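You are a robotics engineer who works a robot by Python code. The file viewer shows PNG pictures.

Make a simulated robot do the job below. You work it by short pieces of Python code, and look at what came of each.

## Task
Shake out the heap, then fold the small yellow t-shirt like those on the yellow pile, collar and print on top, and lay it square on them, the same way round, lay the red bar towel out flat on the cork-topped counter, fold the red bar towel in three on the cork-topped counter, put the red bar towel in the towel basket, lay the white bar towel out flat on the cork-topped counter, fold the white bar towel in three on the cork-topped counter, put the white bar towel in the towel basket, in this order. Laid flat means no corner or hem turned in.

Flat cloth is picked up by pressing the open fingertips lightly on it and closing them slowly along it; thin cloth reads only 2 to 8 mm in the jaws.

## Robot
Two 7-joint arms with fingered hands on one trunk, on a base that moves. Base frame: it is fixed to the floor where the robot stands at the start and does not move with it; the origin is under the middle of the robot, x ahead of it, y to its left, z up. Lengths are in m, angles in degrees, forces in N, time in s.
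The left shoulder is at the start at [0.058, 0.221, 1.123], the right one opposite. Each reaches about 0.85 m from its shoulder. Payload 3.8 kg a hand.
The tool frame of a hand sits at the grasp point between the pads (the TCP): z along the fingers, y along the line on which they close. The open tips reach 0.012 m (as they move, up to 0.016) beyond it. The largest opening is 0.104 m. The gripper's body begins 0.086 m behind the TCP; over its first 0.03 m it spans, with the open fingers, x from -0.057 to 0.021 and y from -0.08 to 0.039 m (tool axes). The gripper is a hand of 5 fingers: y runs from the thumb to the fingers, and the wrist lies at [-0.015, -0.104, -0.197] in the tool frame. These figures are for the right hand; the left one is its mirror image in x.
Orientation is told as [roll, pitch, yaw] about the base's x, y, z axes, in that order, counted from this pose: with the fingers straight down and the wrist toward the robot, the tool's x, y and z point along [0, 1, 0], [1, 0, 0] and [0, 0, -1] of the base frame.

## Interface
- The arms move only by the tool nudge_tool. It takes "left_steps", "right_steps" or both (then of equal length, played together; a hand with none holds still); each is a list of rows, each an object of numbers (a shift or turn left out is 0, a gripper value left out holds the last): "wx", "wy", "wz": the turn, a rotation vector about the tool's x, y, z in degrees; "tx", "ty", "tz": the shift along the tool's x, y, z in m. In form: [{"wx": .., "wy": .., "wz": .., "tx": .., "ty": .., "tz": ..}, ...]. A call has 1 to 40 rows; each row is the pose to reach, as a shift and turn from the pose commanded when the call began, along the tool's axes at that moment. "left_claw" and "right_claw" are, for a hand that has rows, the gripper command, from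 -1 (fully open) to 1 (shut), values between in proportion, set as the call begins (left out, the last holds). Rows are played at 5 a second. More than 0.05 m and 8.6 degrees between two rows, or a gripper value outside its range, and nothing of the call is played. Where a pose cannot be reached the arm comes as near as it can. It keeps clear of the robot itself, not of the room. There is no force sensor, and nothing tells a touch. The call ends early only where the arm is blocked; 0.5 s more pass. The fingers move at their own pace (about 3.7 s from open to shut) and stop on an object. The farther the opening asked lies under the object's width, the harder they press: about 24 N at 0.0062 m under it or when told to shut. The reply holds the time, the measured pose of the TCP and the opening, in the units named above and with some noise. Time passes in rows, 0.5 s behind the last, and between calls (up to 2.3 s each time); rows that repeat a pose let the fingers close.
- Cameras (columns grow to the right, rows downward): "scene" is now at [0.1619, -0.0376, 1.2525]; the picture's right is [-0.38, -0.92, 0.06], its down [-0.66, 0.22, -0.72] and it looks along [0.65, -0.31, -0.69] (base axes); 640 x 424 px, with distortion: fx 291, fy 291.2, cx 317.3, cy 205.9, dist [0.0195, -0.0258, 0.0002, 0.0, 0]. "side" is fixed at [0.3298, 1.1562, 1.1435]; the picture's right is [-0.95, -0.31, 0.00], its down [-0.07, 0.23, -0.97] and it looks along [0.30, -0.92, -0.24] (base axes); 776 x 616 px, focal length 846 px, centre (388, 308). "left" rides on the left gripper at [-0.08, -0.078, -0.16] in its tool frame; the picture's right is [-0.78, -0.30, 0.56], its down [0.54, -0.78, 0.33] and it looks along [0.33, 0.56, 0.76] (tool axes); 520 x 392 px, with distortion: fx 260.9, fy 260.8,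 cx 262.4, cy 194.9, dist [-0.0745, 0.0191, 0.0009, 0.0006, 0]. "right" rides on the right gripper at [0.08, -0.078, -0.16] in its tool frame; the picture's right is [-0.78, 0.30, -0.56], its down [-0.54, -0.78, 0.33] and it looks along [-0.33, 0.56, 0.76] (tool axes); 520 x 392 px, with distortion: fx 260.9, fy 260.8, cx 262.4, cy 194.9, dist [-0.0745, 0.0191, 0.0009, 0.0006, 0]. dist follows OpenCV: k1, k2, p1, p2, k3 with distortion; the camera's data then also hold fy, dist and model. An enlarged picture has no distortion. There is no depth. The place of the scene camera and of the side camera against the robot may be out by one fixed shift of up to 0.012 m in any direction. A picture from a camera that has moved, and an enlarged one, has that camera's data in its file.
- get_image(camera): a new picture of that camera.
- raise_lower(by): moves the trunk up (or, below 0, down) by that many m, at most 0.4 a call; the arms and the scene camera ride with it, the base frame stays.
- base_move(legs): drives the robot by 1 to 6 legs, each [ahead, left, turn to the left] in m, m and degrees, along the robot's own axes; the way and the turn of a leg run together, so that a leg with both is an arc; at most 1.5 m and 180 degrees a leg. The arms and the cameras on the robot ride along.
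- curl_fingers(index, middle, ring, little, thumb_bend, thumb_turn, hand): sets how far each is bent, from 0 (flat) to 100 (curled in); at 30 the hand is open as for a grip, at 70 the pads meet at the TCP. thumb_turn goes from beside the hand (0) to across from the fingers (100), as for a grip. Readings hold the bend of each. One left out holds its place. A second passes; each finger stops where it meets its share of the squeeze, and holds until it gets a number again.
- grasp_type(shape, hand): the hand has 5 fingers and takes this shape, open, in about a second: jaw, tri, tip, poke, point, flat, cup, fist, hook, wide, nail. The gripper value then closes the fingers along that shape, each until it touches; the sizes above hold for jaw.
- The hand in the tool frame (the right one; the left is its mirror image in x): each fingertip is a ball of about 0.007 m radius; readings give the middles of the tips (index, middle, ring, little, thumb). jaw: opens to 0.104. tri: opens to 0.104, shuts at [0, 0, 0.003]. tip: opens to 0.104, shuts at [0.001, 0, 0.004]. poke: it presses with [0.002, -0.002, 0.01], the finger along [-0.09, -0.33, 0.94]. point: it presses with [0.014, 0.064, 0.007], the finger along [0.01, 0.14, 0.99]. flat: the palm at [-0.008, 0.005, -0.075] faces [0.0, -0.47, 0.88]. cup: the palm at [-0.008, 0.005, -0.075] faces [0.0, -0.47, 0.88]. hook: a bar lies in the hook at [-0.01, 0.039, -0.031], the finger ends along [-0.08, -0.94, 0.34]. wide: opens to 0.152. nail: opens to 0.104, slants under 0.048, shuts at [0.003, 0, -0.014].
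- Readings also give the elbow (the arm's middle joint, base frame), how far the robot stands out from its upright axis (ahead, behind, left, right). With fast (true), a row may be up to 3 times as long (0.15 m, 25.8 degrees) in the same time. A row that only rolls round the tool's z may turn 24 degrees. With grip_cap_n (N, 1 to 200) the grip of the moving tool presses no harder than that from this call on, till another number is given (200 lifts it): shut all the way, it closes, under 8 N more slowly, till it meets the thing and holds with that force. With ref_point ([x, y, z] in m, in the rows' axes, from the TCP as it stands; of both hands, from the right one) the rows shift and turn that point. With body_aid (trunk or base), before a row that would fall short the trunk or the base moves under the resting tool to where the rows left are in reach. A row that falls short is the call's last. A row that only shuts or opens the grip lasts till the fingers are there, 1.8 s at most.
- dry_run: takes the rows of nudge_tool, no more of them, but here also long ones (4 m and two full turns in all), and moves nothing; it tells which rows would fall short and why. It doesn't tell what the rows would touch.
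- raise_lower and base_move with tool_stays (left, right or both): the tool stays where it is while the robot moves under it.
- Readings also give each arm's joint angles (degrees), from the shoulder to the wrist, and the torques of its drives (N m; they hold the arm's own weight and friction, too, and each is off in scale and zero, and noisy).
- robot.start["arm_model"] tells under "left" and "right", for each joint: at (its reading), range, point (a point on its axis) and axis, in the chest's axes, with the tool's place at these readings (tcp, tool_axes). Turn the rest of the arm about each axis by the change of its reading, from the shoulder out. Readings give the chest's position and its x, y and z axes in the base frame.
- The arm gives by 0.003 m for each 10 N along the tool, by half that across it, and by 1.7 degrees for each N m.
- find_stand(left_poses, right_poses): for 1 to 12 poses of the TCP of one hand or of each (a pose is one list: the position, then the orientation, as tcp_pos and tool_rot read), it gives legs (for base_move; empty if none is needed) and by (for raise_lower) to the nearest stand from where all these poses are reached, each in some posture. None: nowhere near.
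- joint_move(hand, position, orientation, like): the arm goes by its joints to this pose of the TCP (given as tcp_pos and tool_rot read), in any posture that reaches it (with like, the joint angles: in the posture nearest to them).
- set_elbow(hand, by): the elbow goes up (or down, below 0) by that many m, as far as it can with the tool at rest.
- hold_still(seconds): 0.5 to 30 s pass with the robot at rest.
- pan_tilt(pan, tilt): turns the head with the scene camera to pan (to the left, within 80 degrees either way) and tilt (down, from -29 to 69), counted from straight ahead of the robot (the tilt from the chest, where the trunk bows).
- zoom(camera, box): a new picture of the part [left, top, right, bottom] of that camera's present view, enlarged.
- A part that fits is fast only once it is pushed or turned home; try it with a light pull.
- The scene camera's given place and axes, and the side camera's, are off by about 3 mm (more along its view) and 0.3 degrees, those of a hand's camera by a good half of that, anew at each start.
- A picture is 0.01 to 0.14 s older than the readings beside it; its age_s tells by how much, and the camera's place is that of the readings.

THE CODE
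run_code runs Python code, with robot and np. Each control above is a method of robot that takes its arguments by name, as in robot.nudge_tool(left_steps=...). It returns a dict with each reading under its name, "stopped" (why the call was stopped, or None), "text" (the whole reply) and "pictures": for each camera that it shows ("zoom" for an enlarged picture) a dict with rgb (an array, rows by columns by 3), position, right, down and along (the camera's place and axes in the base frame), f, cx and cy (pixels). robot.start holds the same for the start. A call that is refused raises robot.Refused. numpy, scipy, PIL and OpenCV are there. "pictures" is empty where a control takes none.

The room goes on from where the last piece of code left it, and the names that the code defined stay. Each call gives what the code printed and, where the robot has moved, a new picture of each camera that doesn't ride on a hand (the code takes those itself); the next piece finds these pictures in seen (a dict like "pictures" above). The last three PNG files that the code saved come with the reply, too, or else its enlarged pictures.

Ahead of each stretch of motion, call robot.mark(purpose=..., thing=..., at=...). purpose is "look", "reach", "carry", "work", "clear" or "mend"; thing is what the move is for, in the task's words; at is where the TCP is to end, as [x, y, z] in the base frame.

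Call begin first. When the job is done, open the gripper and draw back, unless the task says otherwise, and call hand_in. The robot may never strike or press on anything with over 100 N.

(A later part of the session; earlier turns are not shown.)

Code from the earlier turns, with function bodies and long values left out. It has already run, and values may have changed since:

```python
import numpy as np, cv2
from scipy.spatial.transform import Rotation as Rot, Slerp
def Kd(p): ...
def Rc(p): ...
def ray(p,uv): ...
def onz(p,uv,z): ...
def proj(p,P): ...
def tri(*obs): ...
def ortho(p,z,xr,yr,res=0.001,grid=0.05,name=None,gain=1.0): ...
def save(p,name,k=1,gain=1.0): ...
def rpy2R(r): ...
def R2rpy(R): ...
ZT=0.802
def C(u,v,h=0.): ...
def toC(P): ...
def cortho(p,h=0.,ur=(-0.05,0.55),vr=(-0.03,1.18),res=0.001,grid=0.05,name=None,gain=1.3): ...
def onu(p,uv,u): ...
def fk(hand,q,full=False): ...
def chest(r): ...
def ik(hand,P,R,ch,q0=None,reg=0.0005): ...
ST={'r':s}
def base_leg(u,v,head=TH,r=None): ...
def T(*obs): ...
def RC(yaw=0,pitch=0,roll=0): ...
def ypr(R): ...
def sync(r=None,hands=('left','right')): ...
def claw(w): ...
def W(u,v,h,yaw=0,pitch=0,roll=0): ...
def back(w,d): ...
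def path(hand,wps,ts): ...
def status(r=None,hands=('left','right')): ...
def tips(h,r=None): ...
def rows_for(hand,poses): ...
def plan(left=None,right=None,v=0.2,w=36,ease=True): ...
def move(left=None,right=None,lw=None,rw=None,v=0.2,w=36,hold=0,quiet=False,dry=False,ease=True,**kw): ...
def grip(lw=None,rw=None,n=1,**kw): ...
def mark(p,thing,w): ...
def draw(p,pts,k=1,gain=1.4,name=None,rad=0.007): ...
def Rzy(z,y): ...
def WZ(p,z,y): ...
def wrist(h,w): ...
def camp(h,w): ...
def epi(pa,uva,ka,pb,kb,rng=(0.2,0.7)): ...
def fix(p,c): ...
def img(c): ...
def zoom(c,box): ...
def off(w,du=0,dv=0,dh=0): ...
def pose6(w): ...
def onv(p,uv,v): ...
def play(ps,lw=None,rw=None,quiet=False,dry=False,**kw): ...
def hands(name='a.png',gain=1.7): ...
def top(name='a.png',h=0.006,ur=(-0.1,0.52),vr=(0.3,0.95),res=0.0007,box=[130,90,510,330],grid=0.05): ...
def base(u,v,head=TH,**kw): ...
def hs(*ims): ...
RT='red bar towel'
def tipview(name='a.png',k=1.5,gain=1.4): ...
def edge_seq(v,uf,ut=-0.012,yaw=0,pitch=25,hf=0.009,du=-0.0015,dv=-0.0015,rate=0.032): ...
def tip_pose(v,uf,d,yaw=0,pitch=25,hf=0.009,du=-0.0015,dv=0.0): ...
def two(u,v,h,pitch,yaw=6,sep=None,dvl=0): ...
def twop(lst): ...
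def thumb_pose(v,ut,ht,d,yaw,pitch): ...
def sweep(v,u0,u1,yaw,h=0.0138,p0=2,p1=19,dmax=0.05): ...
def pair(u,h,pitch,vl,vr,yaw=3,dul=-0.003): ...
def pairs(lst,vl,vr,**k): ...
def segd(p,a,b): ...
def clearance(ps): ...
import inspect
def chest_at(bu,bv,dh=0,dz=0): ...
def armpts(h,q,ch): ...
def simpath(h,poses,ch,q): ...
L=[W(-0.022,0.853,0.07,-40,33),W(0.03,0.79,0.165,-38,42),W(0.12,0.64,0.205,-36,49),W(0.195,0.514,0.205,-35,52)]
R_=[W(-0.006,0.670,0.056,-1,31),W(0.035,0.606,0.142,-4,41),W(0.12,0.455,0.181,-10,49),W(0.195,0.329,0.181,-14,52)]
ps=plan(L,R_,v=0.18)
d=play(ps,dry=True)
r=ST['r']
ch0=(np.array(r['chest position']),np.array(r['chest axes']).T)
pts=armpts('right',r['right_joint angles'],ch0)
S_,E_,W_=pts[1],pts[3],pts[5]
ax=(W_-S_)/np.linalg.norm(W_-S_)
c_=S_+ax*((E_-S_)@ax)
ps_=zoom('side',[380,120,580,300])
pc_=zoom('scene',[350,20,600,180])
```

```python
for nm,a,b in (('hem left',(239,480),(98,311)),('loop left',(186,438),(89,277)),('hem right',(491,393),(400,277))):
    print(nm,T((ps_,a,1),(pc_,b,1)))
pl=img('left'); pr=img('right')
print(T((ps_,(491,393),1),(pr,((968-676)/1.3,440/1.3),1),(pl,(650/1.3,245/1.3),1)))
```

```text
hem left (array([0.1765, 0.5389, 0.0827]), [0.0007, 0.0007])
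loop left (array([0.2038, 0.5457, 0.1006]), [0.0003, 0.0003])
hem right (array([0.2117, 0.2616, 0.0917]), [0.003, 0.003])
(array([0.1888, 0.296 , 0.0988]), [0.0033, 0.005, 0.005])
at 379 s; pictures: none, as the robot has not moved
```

```python
L=[W(0.235,0.551,0.205,-33,52)]; R_=[W(0.24,0.366,0.178,-10,52)]
ps=plan(L,R_,v=0.12); d=play(ps,dry=True); print(d['text'][:60])
if 'every row' in d['text']:
    mark('carry',RT,W(0.44,0.265,0.205)); play(ps)
    r=ST['r']; ch0=(np.array(r['chest position']),np.array(r['chest axes']).T)
    pts=armpts('right',r['right_joint angles'],ch0)
    S_,E_,W_=pts[1],pts[3],pts[5]; ax=(W_-S_)/np.linalg.norm(W_-S_); c_=S_+ax*((E_-S_)@ax)
    best=None
    for a in range(0,90,2):
        e=c_+Rot.from_rotvec(ax*np.radians(a)).apply(E_-c_)
        if e[1]-0.286>=0.12: best=e; break
    print(E_,best)
    r=robot.set_elbow(hand='right',by=round(float(best[2]-E_[2]),3)); ST['r']=r; print(r['stopped'],r['text'][:200]); status(r); print(r['stands out'])
```

```text
dry 3 rows: every row is in reach
left 
every row is in reach
left fingertips at the last pose, as n
t 380.9
left tcp [0.2336 0.5505 0.2063] ypr [-33.3  51.9   0.2] err [-1.5  0.1  1.3] open 0.0 elb [-0.18  0.9   0.29] q [93, 3, -93, 51, -24, -16, 112]
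right tcp [0.2392 0.3652 0.1786] ypr [-10.   52.1  -0.1] err [-1.  -0.4  0.6] open 0.0 elb [-0.29  0.29  0.18] q [56, 42, -41, 80, -17, -33, 72]
[-0.2932  0.2921  0.1825] [-0.28965004  0.40668297  0.10569032]
None t: 382.6
left_tcp_pos: [0.7408, -0.2167, 1.0076]
left_tool_rot: [0.2, -51.9, -56.4]
left_opening: 0.0
left_shape: jaw
left_bend: [68.0, 71.0, 72.0, 72.0, 70.0, 100.0]
left_fingertips: [[-0.0054, 0.003
left tcp [0.2343 0.5506 0.2056] ypr [-33.4  51.9   0.2] err [-0.8 -0.1  0.6] open 0.0 elb [-0.18  0.9   0.29] q [93, 3, -93, 50, -24, -16, 112]
right tcp [0.2393 0.3648 0.1786] ypr [-10.4  52.1   0.2] err [-1.1 -0.8  0.6] open 0.0 elb [-0.29  0.38  0.11] q [44, 19, -6, 80, -8, -28, 26]
[0.8, 0.37, 0.35, 0.39]
at 383 s; pictures: scene, side
```

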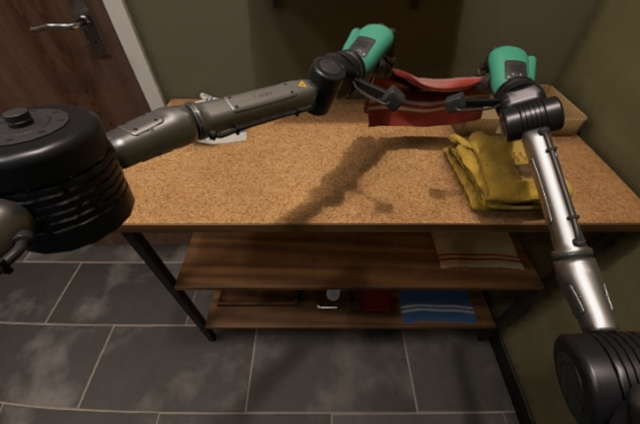

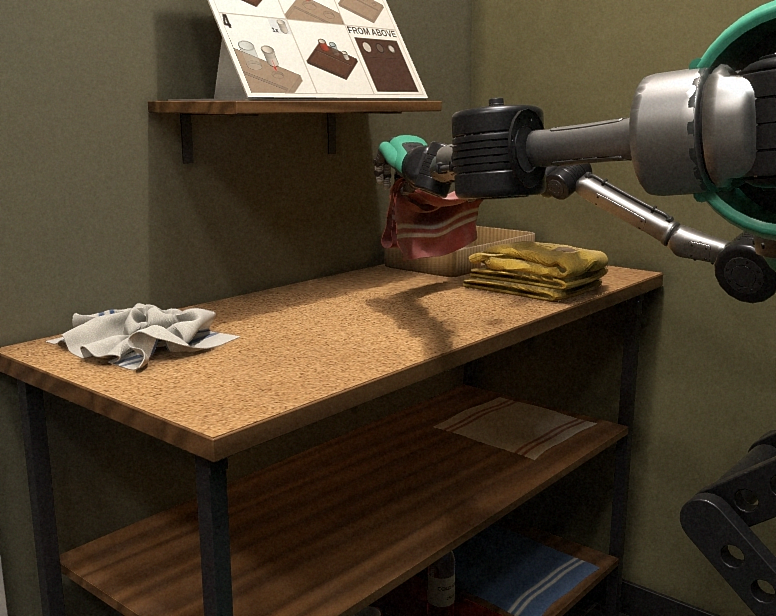

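```python
mark('carry',RT,W(0.44,0.27,0.205))
r=base(-0.325,0.415); print(r['stands out'])
save(np.hstack([img('left')['rgb'],img('right')['rgb']]),'b.png',1.3,1.6)
```

```text
leg [0.2053, -0.2813, -0.1] stopped None base [-0.3294  0.4162] -23.2
left tcp [0.4385 0.2688 0.2052] ypr [-33.5  51.9   0.2] err [0. 0. 0.] open 0.0 elb [0.02 0.62 0.29] q [93, 3, -93, 50, -24, -16, 112]
right tcp [0.443  0.0832 0.1784] ypr [-10.5  52.1   0.2] err [0. 0. 0.] open 0.0 elb [-0.09  0.1   0.11] q [44, 19, -6, 80, -9, -28, 26]
[0.8, 0.33, 0.31, 0.39]
at 387 s; pictures: scene, side, b.png
```

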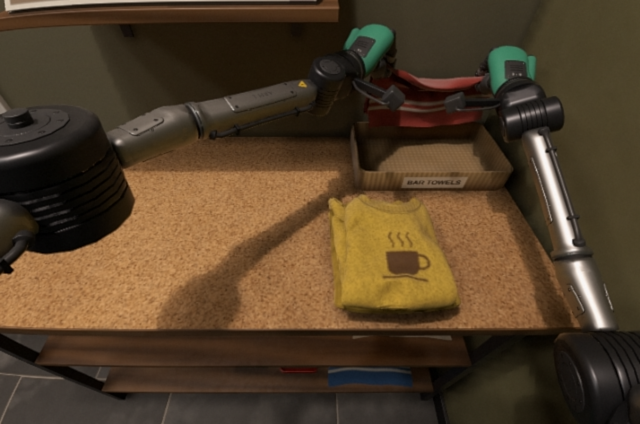

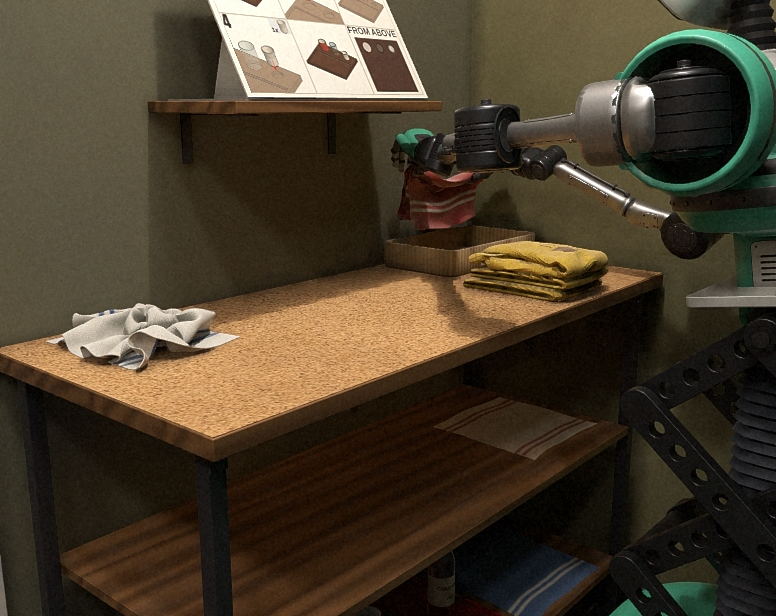

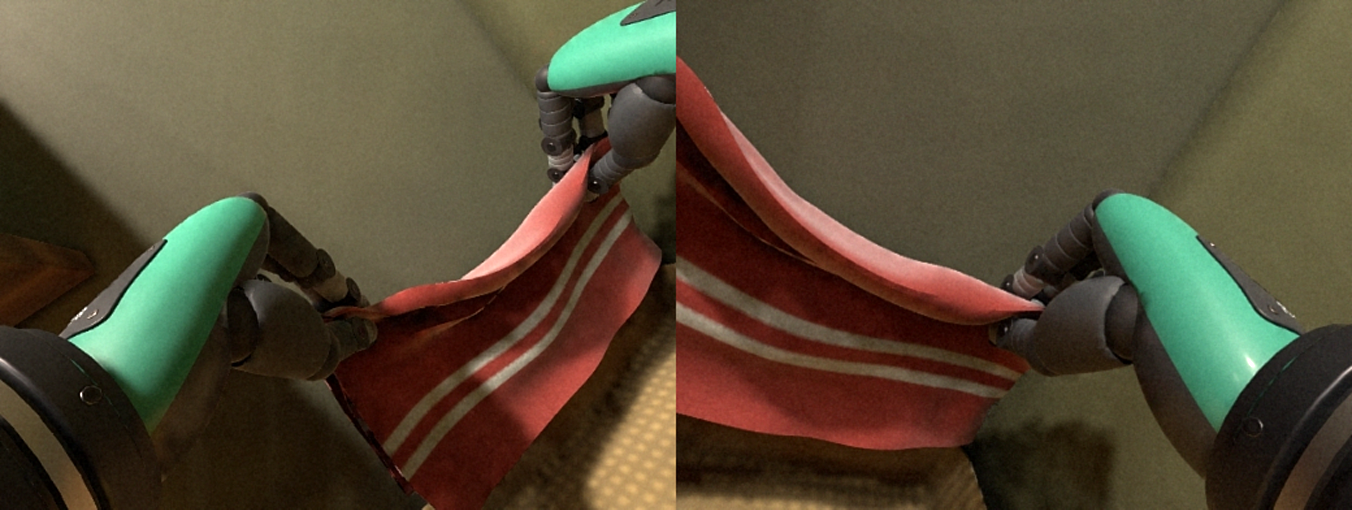

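```python
pc_=zoom('scene',[330,40,550,200]); ps_=zoom('side',[370,150,550,290])
save(pc_,'a.png',1.5,1.8); save(ps_,'b.png',1.3,1.8)
L=[W(0.452,0.268,0.165,-32,53),W(0.470,0.268,0.135,-31,54),W(0.458,0.268,0.123,-31,51),W(0.428,0.268,0.112,-32,45),W(0.398,0.267,0.09,-33,37),W(0.376,0.266,0.062,-33,29),W(0.368,0.266,0.046,-33,25)]
R_=[W(0.452,0.083,0.137,-10,52),W(0.464,0.083,0.103,-9,52),W(0.456,0.083,0.091,-9,49),W(0.436,0.083,0.082,-9,44),W(0.415,0.082,0.066,-8,37),W(0.399,0.081,0.047,-8,29),W(0.394,0.081,0.036,-8,25)]
ps=plan(L,R_,v=0.08); d=play(ps,dry=True); print(d['text'][:900]); print(clearance(ps).min(0),len(ps['left']))
r=ST['r']; ch=(np.array(r['chest position']),np.array(r['chest axes']).T)
for h,ws in (('left',L),('right',R_)):
    for q,e,a,pts in simpath(h,ws,ch,r[h+'_joint angles']): print(' ',h,np.round(q).astype(int),round(e,4),'elb',pts[3].round(2),'wr',pts[5].round(2))
```

```text
dry 15 rows: every row is in reach
left 
every row is in reach
left fingertips at the last pose, as now bent (base frame): [[0.751, -0.538, 0.846], [0.76, -0.529, 0.844], [0.776, -0.515, 0.848], [0.785, -0.504, 0.86], [0.746, -0.526, 0.841]]
right fingertips at the last pose, as now bent (base frame): [[0.712, -0.708, 0.836], [0.704, -0.723, 0.837], [0.69, -0.735, 0.839], [0.679, -0.746, 0.85], [0.698, -0.707, 0.831]]
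[0.187 0.107 0.107 0.285] 15
  left [ 84  -3 -83  39 -51 -12 126] 0.0002 elb [0.01 0.59 0.25] wr [0.27 0.4  0.2 ]
  left [ 85 -13 -96  18 -84 -15 172] 0.0048 elb [-0.    0.54  0.25] wr [0.28 0.39 0.17]
  left [ 84 -10 -92  24 -75 -12 159] 0.0002 elb [0.   0.56 0.25] wr [0.28 0.39 0.17]
  left [  95   -2 -116   45  -27  -19  135] 0.0001 elb [0.02 0.6  0.29] wr [0.26 0.39 0.18]
  left [ 103   -3 -128   54   -7  -19  130] 0.0 elb [0.02 0.6  0.32] wr [0.24 0.39 0.18]
  left [ 109   -8 -139   56    9  -15  129] 0.0 elb [0.02 0.58 0.35] wr [0.23 0.38 0.18]
  left [ 110  -12 -146   55   17  -12  129] 0.0 elb [0.01 0.56 0.35] wr [0.23 0.38 0.18]
  right [ 44  16  -5  74 -12 -21  27] 0.0 elb [-0.09  0.12  0.11] wr [0.23 0.11 0.18]
  right [ 45  14  -4  66 -14 -14  27] 0.0 elb [-0.08  0.12  0.11] wr [0.24 0.1  0.14]
  right [ 44  16  -6  68 -11 -17  27] 0.0 elb [-0.09  0.12  0.11] wr [0.24 0.1  0.14]
  right [ 41  19  -8  74  -5 -25  26] 0.0 elb [-0.1  0.1  0.1] wr [0.22 0.1  0.15]
  right [ 39  24 -11  78   4 -33  23] 0.0 elb [-0.11  0.08  0.1 ] wr [0.21 0.1  0.16]
  right [ 40  25 -12  79  10 -42  20] 0.0 elb [-0.11  0.07  0.11] wr [0.21 0.09 0.17]
  right [ 41  26 -13  78  12 -45  19] 0.0 elb [-0.11  0.07  0.11] wr [0.22 0.09 0.17]
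at 387 s; pictures: scene, side, a.png, b.png
```

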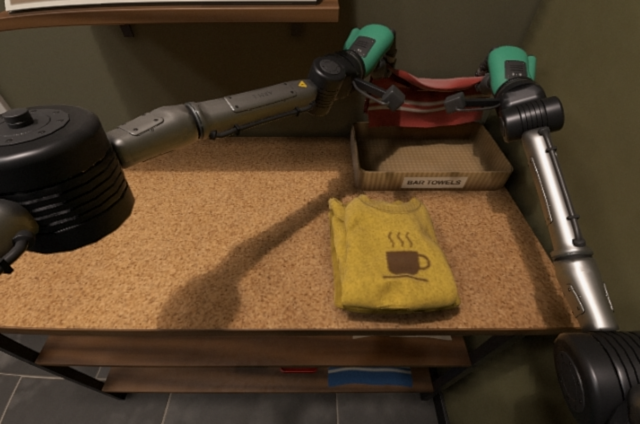

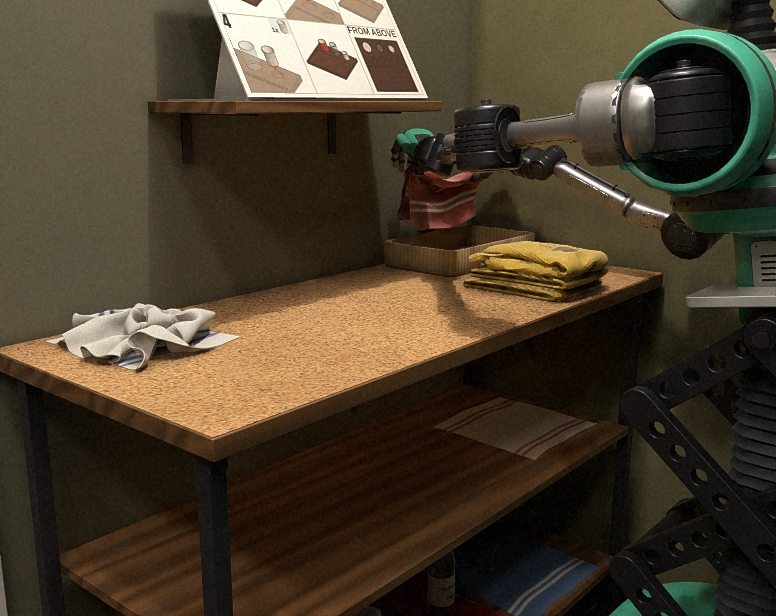

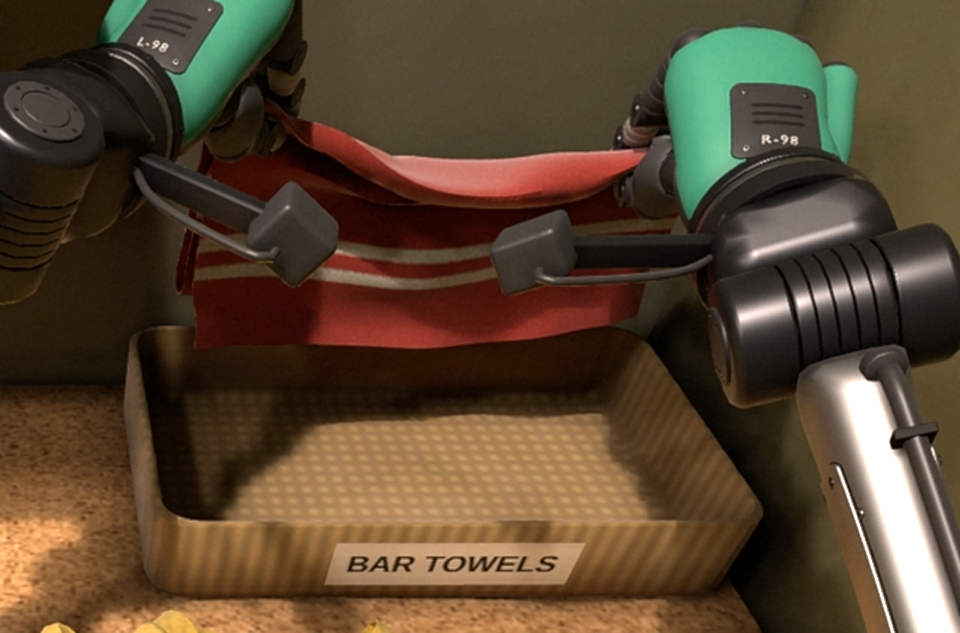

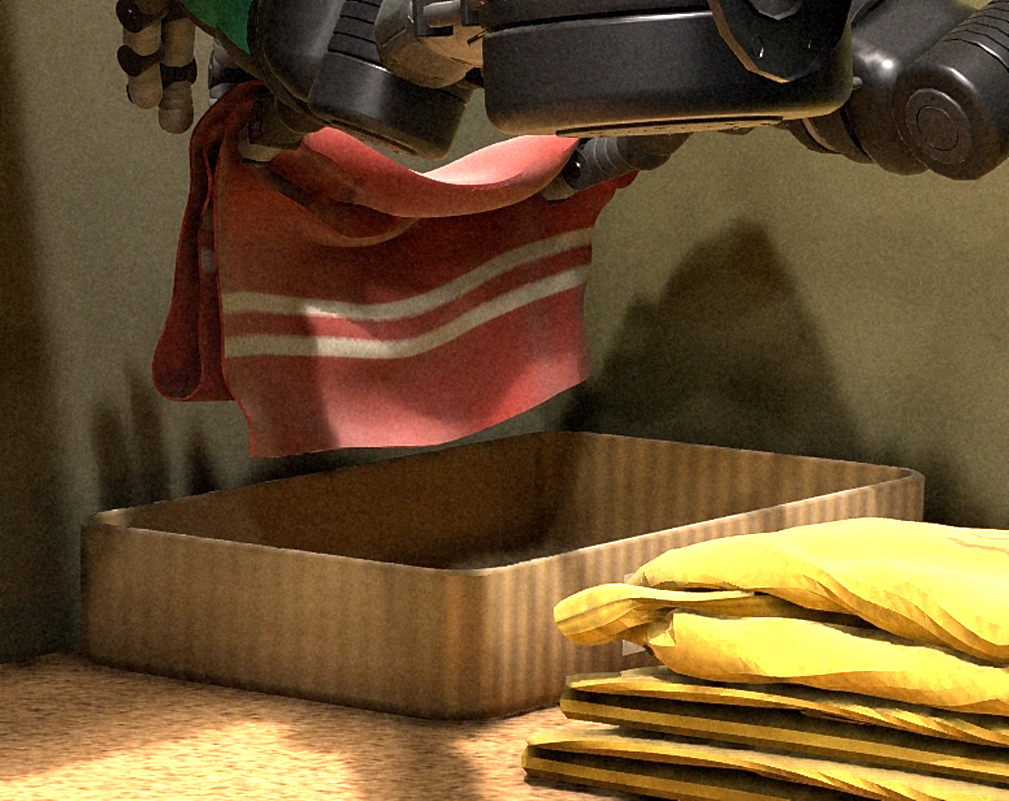

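```python
for nm,a,b in (('hem left',(251,457),(195,348)),('loop left',(176,399),(186,295)),('hem right',(591,376),(637,316)),('rim FL',(470,573),(180,518)),('rim BL',(105,518),(143,332)),('rim FR',(912,472),(752,512)),('rim BR',(555,432),(625,327))):
    print(nm,T((ps_,a,1.3),(pc_,b,1.5)))
cortho(pc_,0.06,ur=(0.22,0.55),vr=(-0.05,0.4),res=0.0005,grid=0.02,name='a.png',gain=1.8)
```

```text
hem left (array([0.4179, 0.2994, 0.0834]), [0.0006, 0.0006])
loop left (array([0.4492, 0.3035, 0.101 ]), [0.0013, 0.0013])
hem right (array([0.4528, 0.0314, 0.0833]), [0.0002, 0.0002])
rim FL (array([0.3027, 0.3178, 0.055 ]), [0.0, 0.0])
rim BL (array([0.4713, 0.3216, 0.0591]), [0.0022, 0.0022])
rim FR (array([0.3066, 0.0154, 0.0556]), [0.0005, 0.0005])
rim BR (array([0.4824, 0.0162, 0.0564]), [0.0011, 0.0011])
at 387 s; pictures: a.png
```

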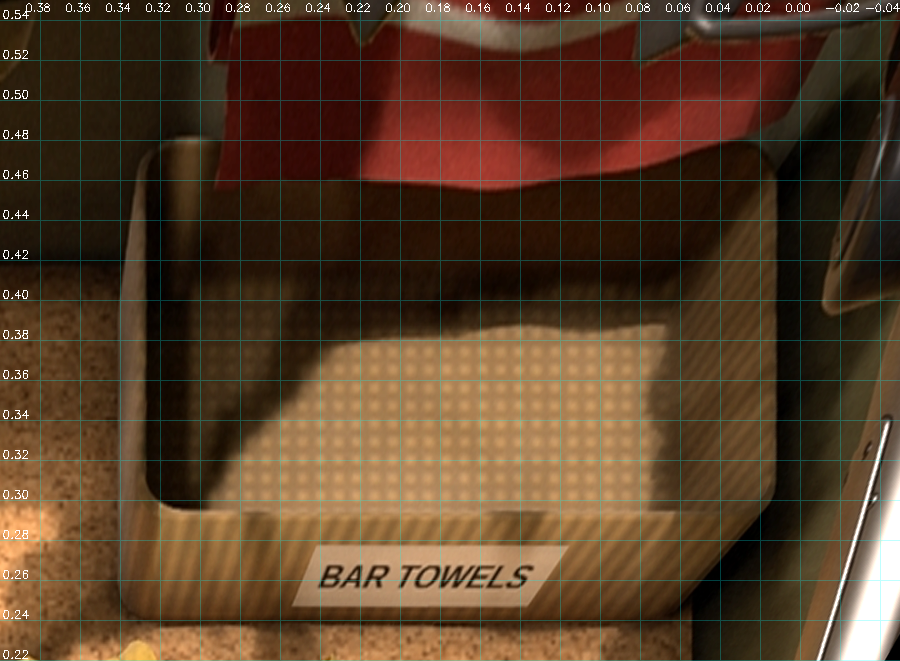

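```python
L=[W(0.450,0.27,0.165,-32,53),W(0.463,0.27,0.136,-31,53),W(0.455,0.27,0.124,-31,51),W(0.427,0.27,0.111,-32,45),W(0.40,0.269,0.09,-33,38)]
R_=[W(0.446,0.085,0.139,-11,52),W(0.455,0.085,0.109,-11,52),W(0.448,0.085,0.097,-11,49),W(0.428,0.085,0.086,-12,44),W(0.410,0.084,0.069,-12,37)]
ps=plan(L,R_,v=0.08); d=play(ps,dry=True); print(d['text'][:60])
if 'every row' in d['text']:
    mark('carry',RT,W(0.368,0.268,0.046)); r=play(ps); print(r['stands out'])
    pc_=zoom('scene',[330,60,550,220]); ps_=zoom('side',[370,160,550,300])
    save(pc_,'a.png',1.5,1.8); save(ps_,'c.png',1.3,1.8)
    save(np.hstack([img('left')['rgb'],img('right')['rgb']]),'b.png',1.3,1.8)
```

```text
dry 11 rows: every row is in reach
left 
every row is in reach
left fingertips at the last pose, as n
t 389.9
left tcp [0.399  0.2703 0.0904] ypr [-33.2  38.3   0.2] err [-0.4  1.6  0.4] open 0.0 elb [0.02 0.62 0.28] q [93, 3, -108, 55, -3, -19, 104]
right tcp [0.41   0.0853 0.0692] ypr [-11.9  36.9  -0.2] err [0.5 1.2 0.2] open 0.0 elb [-0.11  0.11  0.09] q [38, 18, -6, 80, -5, -37, 24]
[0.76, 0.33, 0.31, 0.39]
at 390 s; pictures: scene, side, a.png, c.png, b.png
```

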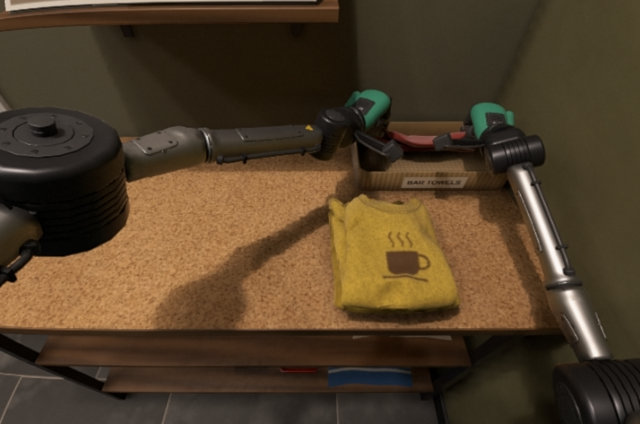

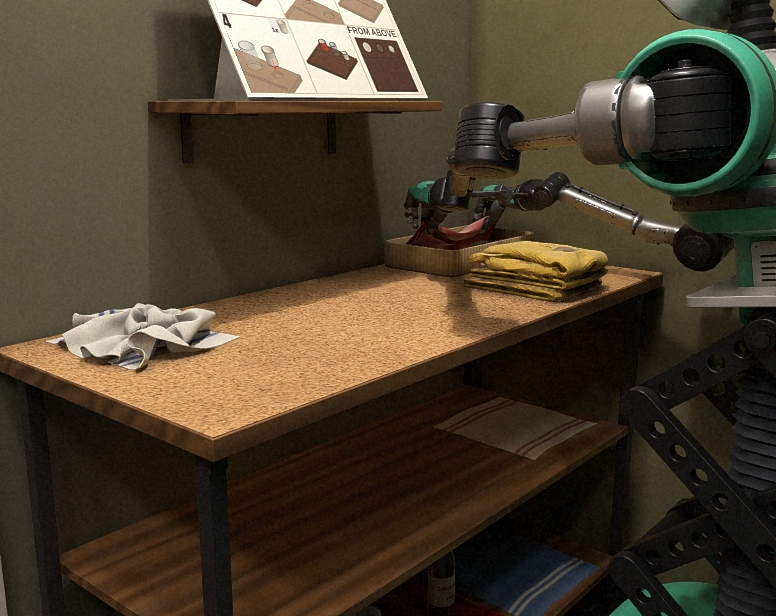

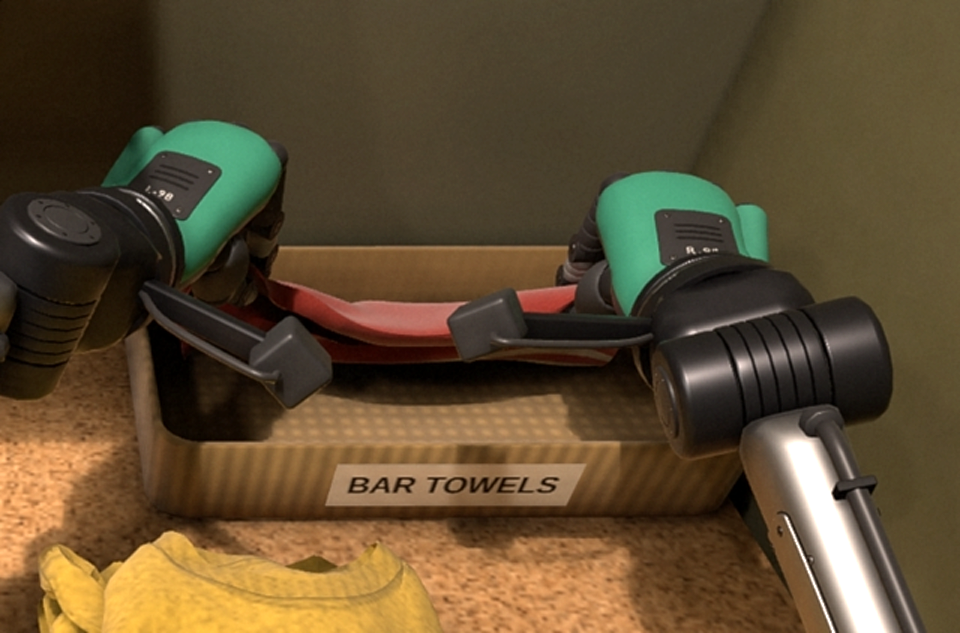

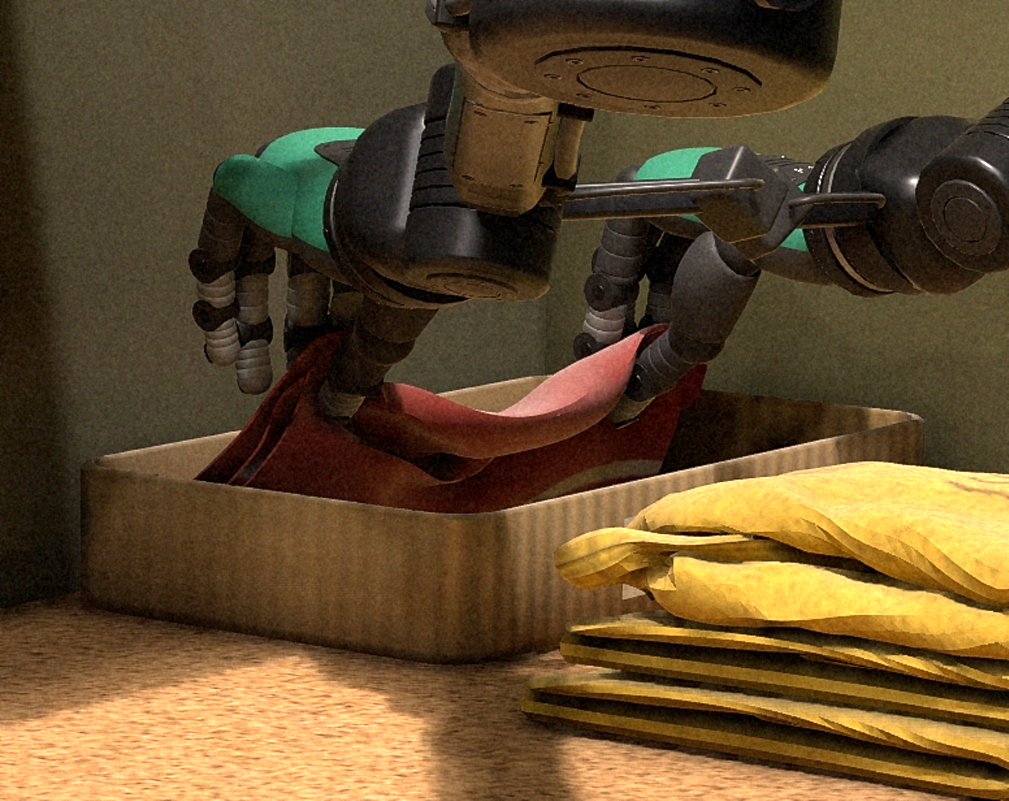

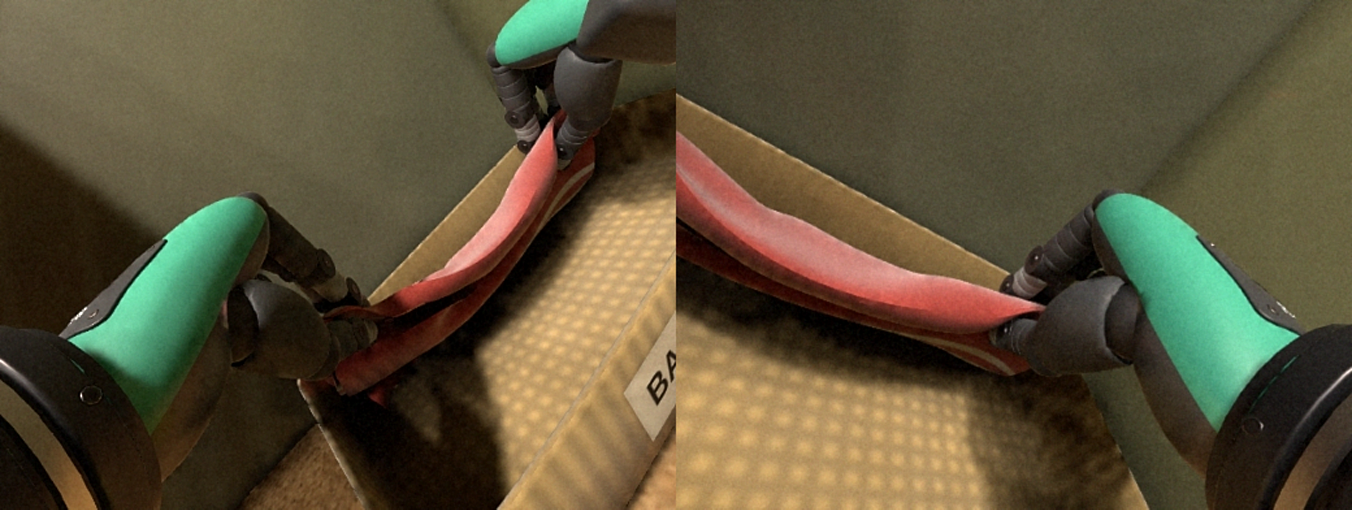

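```python
pl=zoom('left',[210,230,350,340]); save(pl,'a.png',1.6,3.0)
pc_=zoom('scene',[345,125,415,175]); save(pc_,'b.png',1.4,3.0)
pr=zoom('right',[0,130,300,330]); save(pr,'c.png',1.6,2.2)
print(toC(onz(img('left'),(385/1.3,403/1.3),ZT+0.006)))
```

```text
[0.4331 0.2882 0.006 ]
at 390 s; pictures: a.png, b.png, c.png
```

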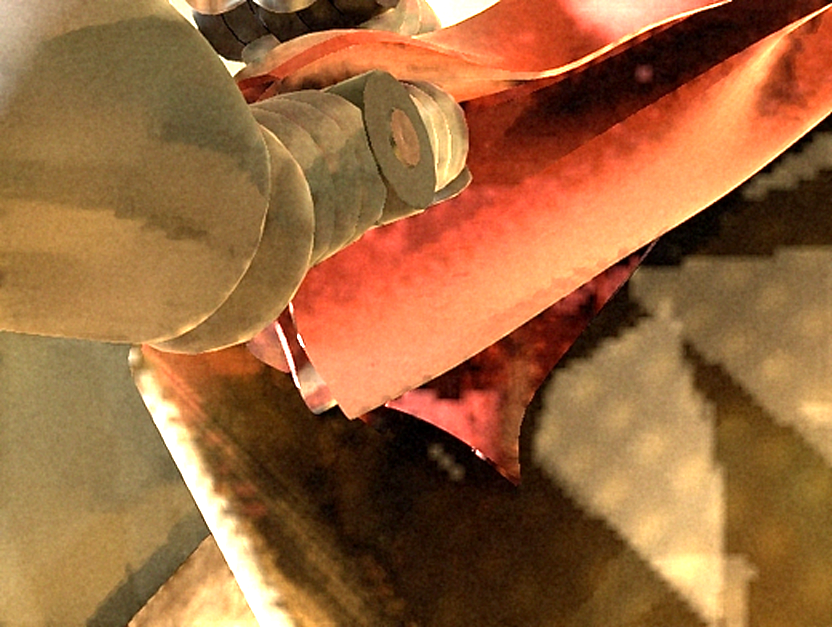

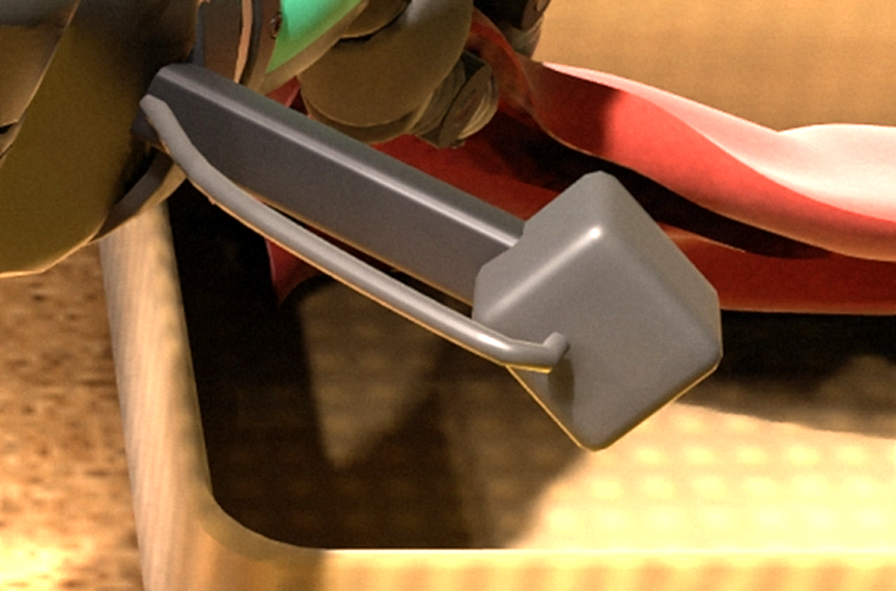

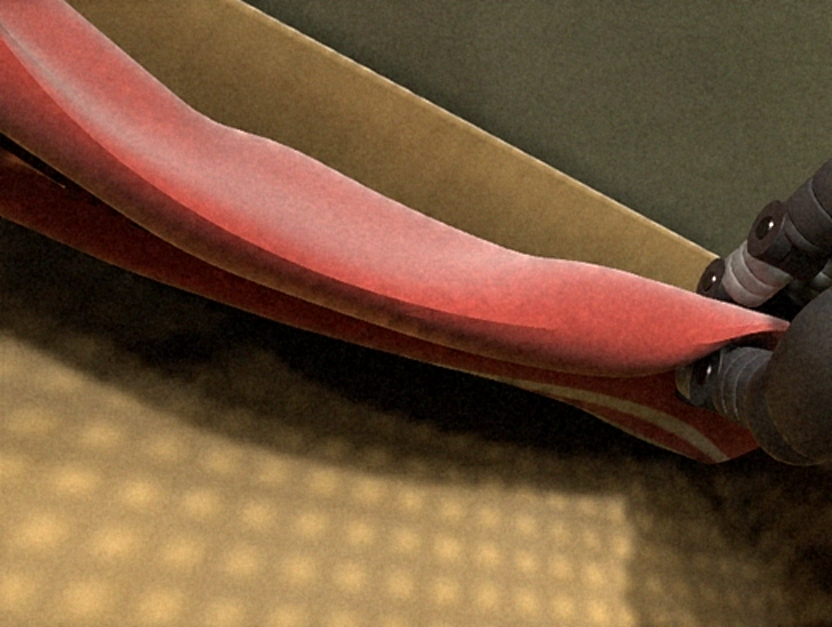

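```python
L=[W(0.380,0.268,0.064,-33,30),W(0.371,0.268,0.044,-33,24)]
R_=[W(0.394,0.084,0.049,-12,30),W(0.386,0.084,0.034,-12,24)]
ps=plan(L,R_,v=0.07); d=play(ps,dry=True); print(d['text'][:60])
if 'every row' in d['text']:
    r=play(ps); print(r['stands out'])
    pc_=zoom('scene',[330,60,550,220]); ps_=zoom('side',[370,160,550,300])
    save(pc_,'a.png',1.5,1.8); save(ps_,'c.png',1.3,1.8)
    save(np.hstack([img('left')['rgb'],img('right')['rgb']]),'b.png',1.3,1.8)
    print(tips('left').round(3),tips('right').round(3))
```

```text
dry 5 rows: every row is in reach
left 
every row is in reach
left fingertips at the last pose, as n
t 391.6
left tcp [0.3704 0.2689 0.045 ] ypr [-33.2  24.1   0.2] err [-0.2  1.1  1. ] open 0.0 elb [0.02 0.59 0.32] q [102, -4, -126, 53, 38, -16, 85]
right tcp [0.385  0.0849 0.0341] ypr [-12.2  24.1   0.1] err [-0.5  1.2  0.1] open 0.0 elb [-0.11  0.09  0.1 ] q [39, 21, -9, 81, 4, -49, 21]
[0.74, 0.33, 0.31, 0.39]
[[0.372 0.261 0.042]
 [0.377 0.273 0.041]
 [0.386 0.292 0.044]
 [0.39  0.305 0.058]
 [0.362 0.27  0.037]] [[0.392 0.088 0.031]
 [0.388 0.072 0.032]
 [0.379 0.058 0.034]
 [0.373 0.044 0.046]
 [0.377 0.086 0.027]]
at 392 s; pictures: scene, side, a.png, c.png, b.png
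```

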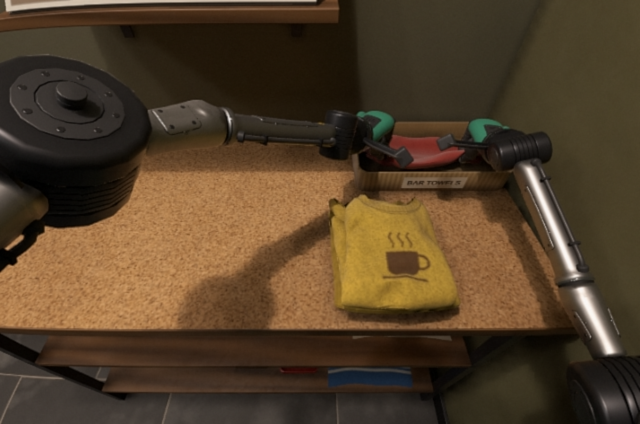

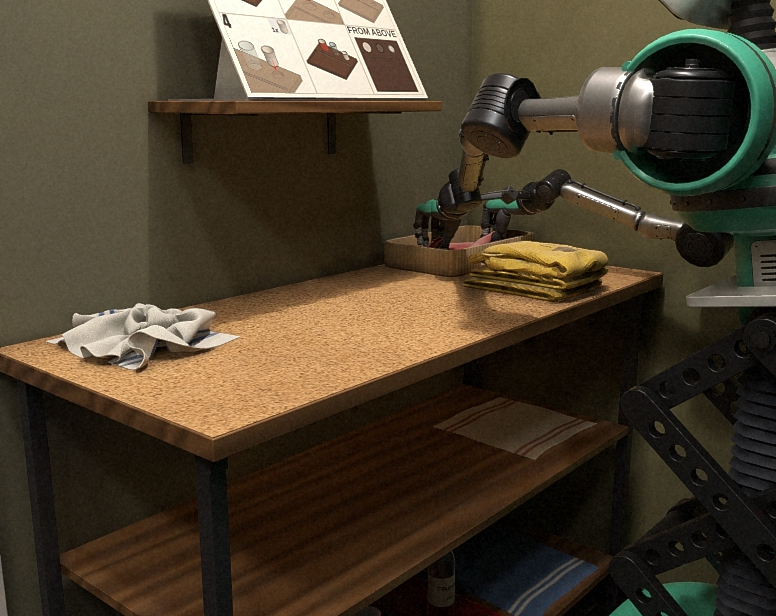

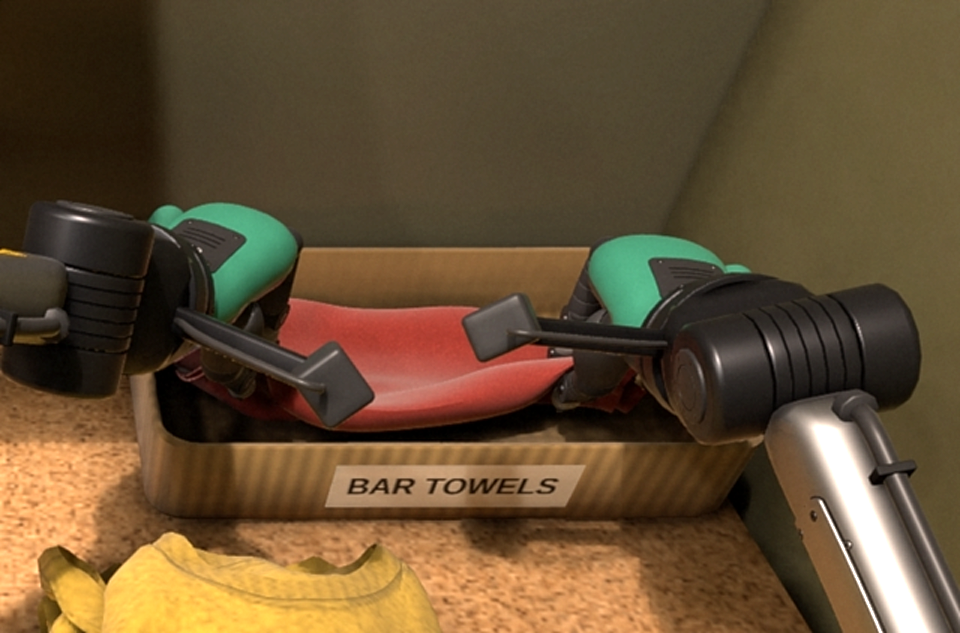

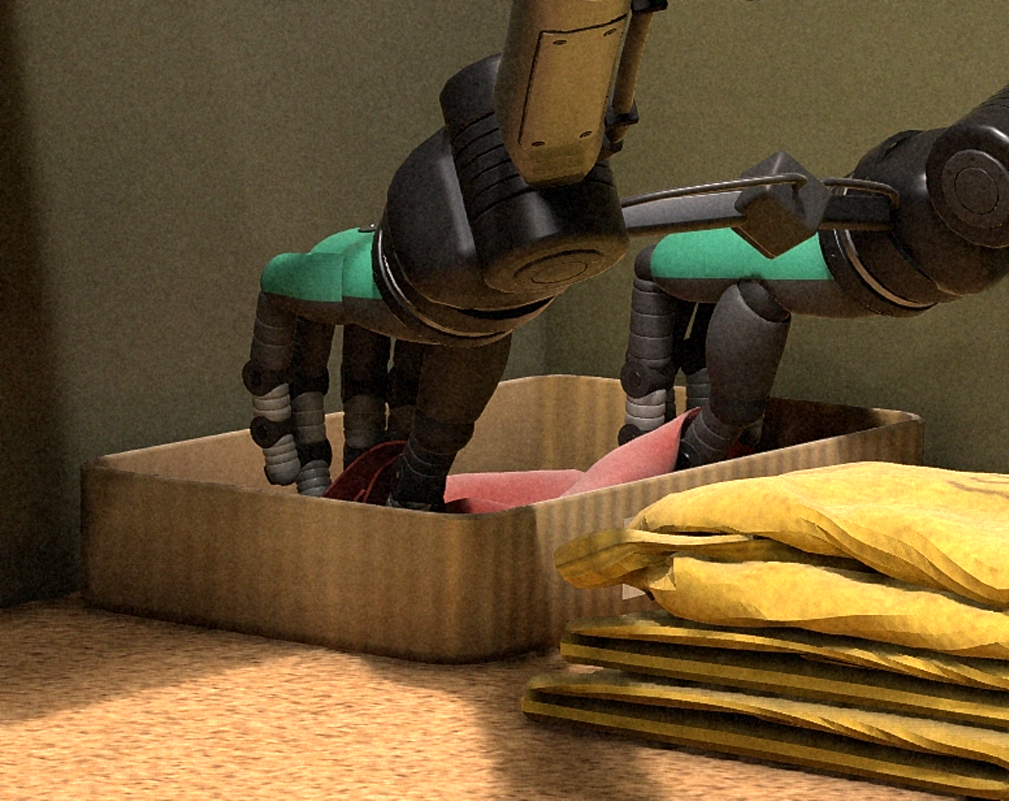

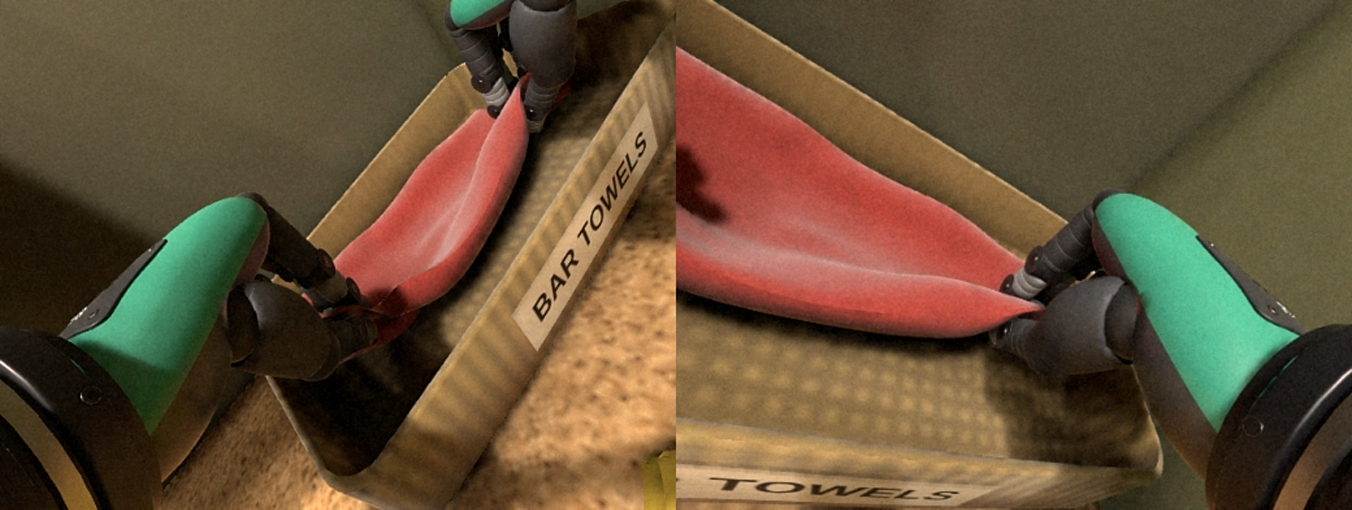

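```python
L=[W(0.361,0.268,0.036,-33,24)]; R_=[W(0.377,0.084,0.028,-12,24)]
r=move(L,R_,v=0.04)
def rel(v,ut,ht,yaw,path,p0=24,p1=36,dmax=0.05):
    n=len(path); return [thumb_pose(v,ut+a,ht+b,min(dmax,0.016+0.0064*(i+0.7)),yaw,p0+(p1-p0)*(i+1)/n) for i,(a,b) in enumerate(path)]
tl=tips('left')[4]; tr=tips('right')[4]; print(tl,tr)
pL=[(-0.002,0),(-0.007,0),(-0.013,0.002),(-0.019,0.007),(-0.025,0.017),(-0.031,0.032),(-0.04,0.052),(-0.052,0.075),(-0.068,0.097),(-0.085,0.113),(-0.095,0.12)]
pR=[(-0.002,0),(-0.009,0),(-0.018,0.002),(-0.027,0.007),(-0.035,0.018),(-0.043,0.034),(-0.053,0.055),(-0.066,0.079),(-0.083,0.102),(-0.10,0.119),(-0.11,0.126)]
ps={'left':rel(tl[1],tl[0],tl[2],-33,pL),'right':rel(tr[1]+0.001,tr[0],tr[2],-12,pR)}
print([toC(p[0]).round(3).tolist() for p in ps['left']]); print(clearance(ps).min(0))
d=play(ps,dry=True); print(d['text'][:60])
r=ST['r']; ch=(np.array(r['chest position']),np.array(r['chest axes']).T)
for q,e,a,pts in simpath('right',ps['right'],ch,r['right_joint angles'])[::2]: print(np.round(q).astype(int),round(e,4),'elb',pts[3].round(2),'wr',pts[5].round(2))
```

```text
t 392.5
left tcp [0.3602 0.2688 0.0366] ypr [-33.2  24.1   0.2] err [-0.4  1.1  0.6] open 0.0 elb [0.02 0.6  0.3 ] q [99, -1, -120, 56, 33, -19, 83]
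right tcp [0.3771 0.0851 0.0288] ypr [-12.2  24.2   0.1] err [0.5 1.  0.8] open 0.0 elb [-0.12  0.09  0.09] q [37, 22, -8, 82, 4, -49, 22]
[0.3517 0.2701 0.029 ] [0.3692 0.086  0.0213]
[[0.356, 0.266, 0.036], [0.354, 0.264, 0.038], [0.35, 0.263, 0.042], [0.346, 0.262, 0.048], [0.342, 0.26, 0.06], [0.337, 0.259, 0.077], [0.328, 0.26, 0.097], [0.316, 0.26, 0.12], [0.3, 0.26, 0.143], [0.282, 0.26, 0.159], [0.272, 0.26, 0.166]]
[0.177 0.094 0.094 0.268]
dry 11 rows: every row is in reach
left 
every row is in reach
left fingertips at the last pose, as n
[ 36  22  -8  83   4 -48  22] 0.0 elb [-0.12  0.09  0.09] wr [0.2  0.11 0.16]
[ 33  22  -7  88   2 -47  23] 0.0 elb [-0.14  0.09  0.08] wr [0.18 0.11 0.16]
[ 30  23  -6  93   2 -48  24] 0.0 elb [-0.15  0.08  0.08] wr [0.17 0.11 0.17]
[ 28  25  -4 101   3 -52  24] 0.0 elb [-0.16  0.07  0.08] wr [0.14 0.11 0.21]
[ 25  27  -1 112   5 -59  24] 0.0 elb [-0.17  0.06  0.08] wr [0.11 0.11 0.25]
[ 22  28   2 120   6 -61  24] 0.0 elb [-0.19  0.06  0.08] wr [0.08 0.11 0.26]
at 393 s; pictures: scene, side
```

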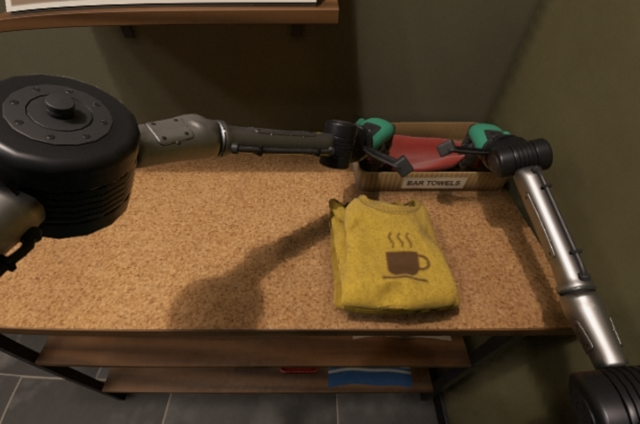

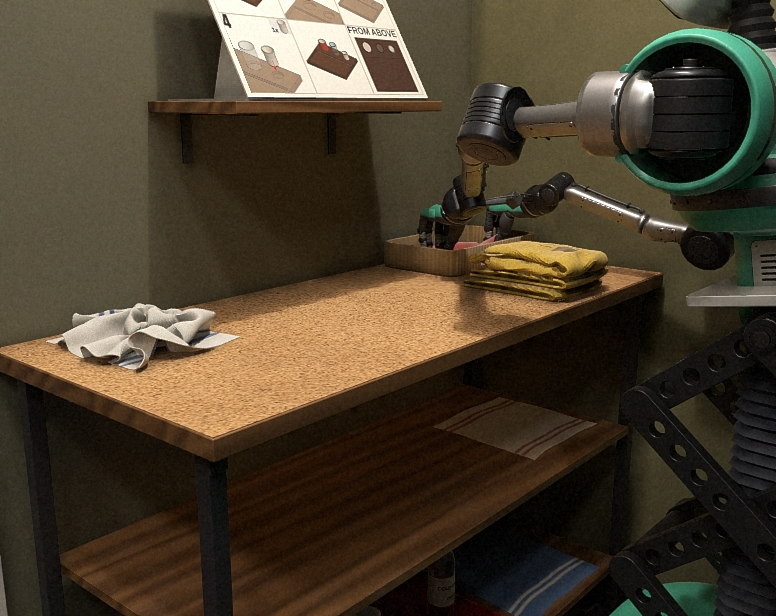

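```python
def rel(v,ut,ht,yaw,path,pit,dmax=0.05):
    return [thumb_pose(v+(p[2] if len(p)>2 else 0),ut+p[0],ht+p[1],min(dmax,0.016+0.0064*(i+0.7)),yaw,pp) for i,(p,pp) in enumerate(zip(path,pit))]
pL=[(-0.002,0),(-0.006,0),(-0.010,0.002),(-0.013,0.008),(-0.016,0.019),(-0.020,0.035),(-0.026,0.056,0.002),(-0.033,0.08,0.006),(-0.04,0.103,0.014),(-0.045,0.119,0.024),(-0.047,0.125,0.03)]
pR=[(-0.002,0),(-0.009,0),(-0.017,0.002),(-0.024,0.008),(-0.030,0.020),(-0.036,0.037),(-0.043,0.059,0.002),(-0.050,0.084,0.006),(-0.056,0.108,0.014),(-0.060,0.125,0.024),(-0.062,0.131,0.03)]
pit=[24,24,24,24,24,25,27,30,33,35,36]
ps={'left':rel(tl[1],tl[0],tl[2],-33,pL,pit),'right':rel(tr[1]+0.001,tr[0],tr[2],-12,pR,pit)}
d=play(ps,dry=True); print(d['text'][:60])
for q,e,a,pts in simpath('right',ps['right'],ch,r['right_joint angles'])[::2]: print(np.round(q).astype(int),round(e,4),'elb',pts[3].round(2),'wr',pts[5].round(2))
if 'every row' in d['text']:
    mark('clear',RT,ps['left'][-1]); r=play(ps,lw=0.035,rw=0.035); print(r['stands out'])
    pc_=zoom('scene',[330,90,550,220]); save(pc_,'a.png',1.5,1.8)
    save(np.hstack([img('left')['rgb'],img('right')['rgb']]),'b.png',1.3,1.8)
```

```text
dry 11 rows: every row is in reach
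left 
every row is in reach
left fingertips at the last pose, as n
[ 37  22  -8  83   4 -49  22] 0.0 elb [-0.12  0.09  0.09] wr [0.2  0.11 0.17]
[ 35  22  -8  86   5 -51  22] 0.0 elb [-0.13  0.09  0.09] wr [0.19 0.11 0.17]
[ 35  24  -7  90   6 -54  21] 0.0 elb [-0.13  0.08  0.09] wr [0.18 0.1  0.19]
[ 34  25  -6  97   6 -58  22] 0.0 elb [-0.14  0.08  0.09] wr [0.16 0.11 0.22]
[ 32  25  -5 106   3 -60  24] 0.0 elb [-0.14  0.07  0.09] wr [0.14 0.12 0.25]
[ 32  24  -5 110   0 -61  25] 0.0 elb [-0.14  0.08  0.09] wr [0.13 0.14 0.27]
t 395.3
left tcp [0.3195 0.2907 0.1715] ypr [-32.9  35.7   0. ] err [-0.2  0.7 -0. ] open 0.0359 elb [0.02 0.7  0.34] q [106, 18, -106, 88, 17, -35, 89]
right tcp [0.3246 0.114  0.1702] ypr [-11.8  36.1  -0.4] err [-0.1  0.9  0.4] open 0.0354 elb [-0.14  0.08  0.08] q [32, 24, -5, 110, 0, -61, 25]
[0.7, 0.33, 0.35, 0.4]
at 395 s; pictures: scene, side, a.png, b.png
```

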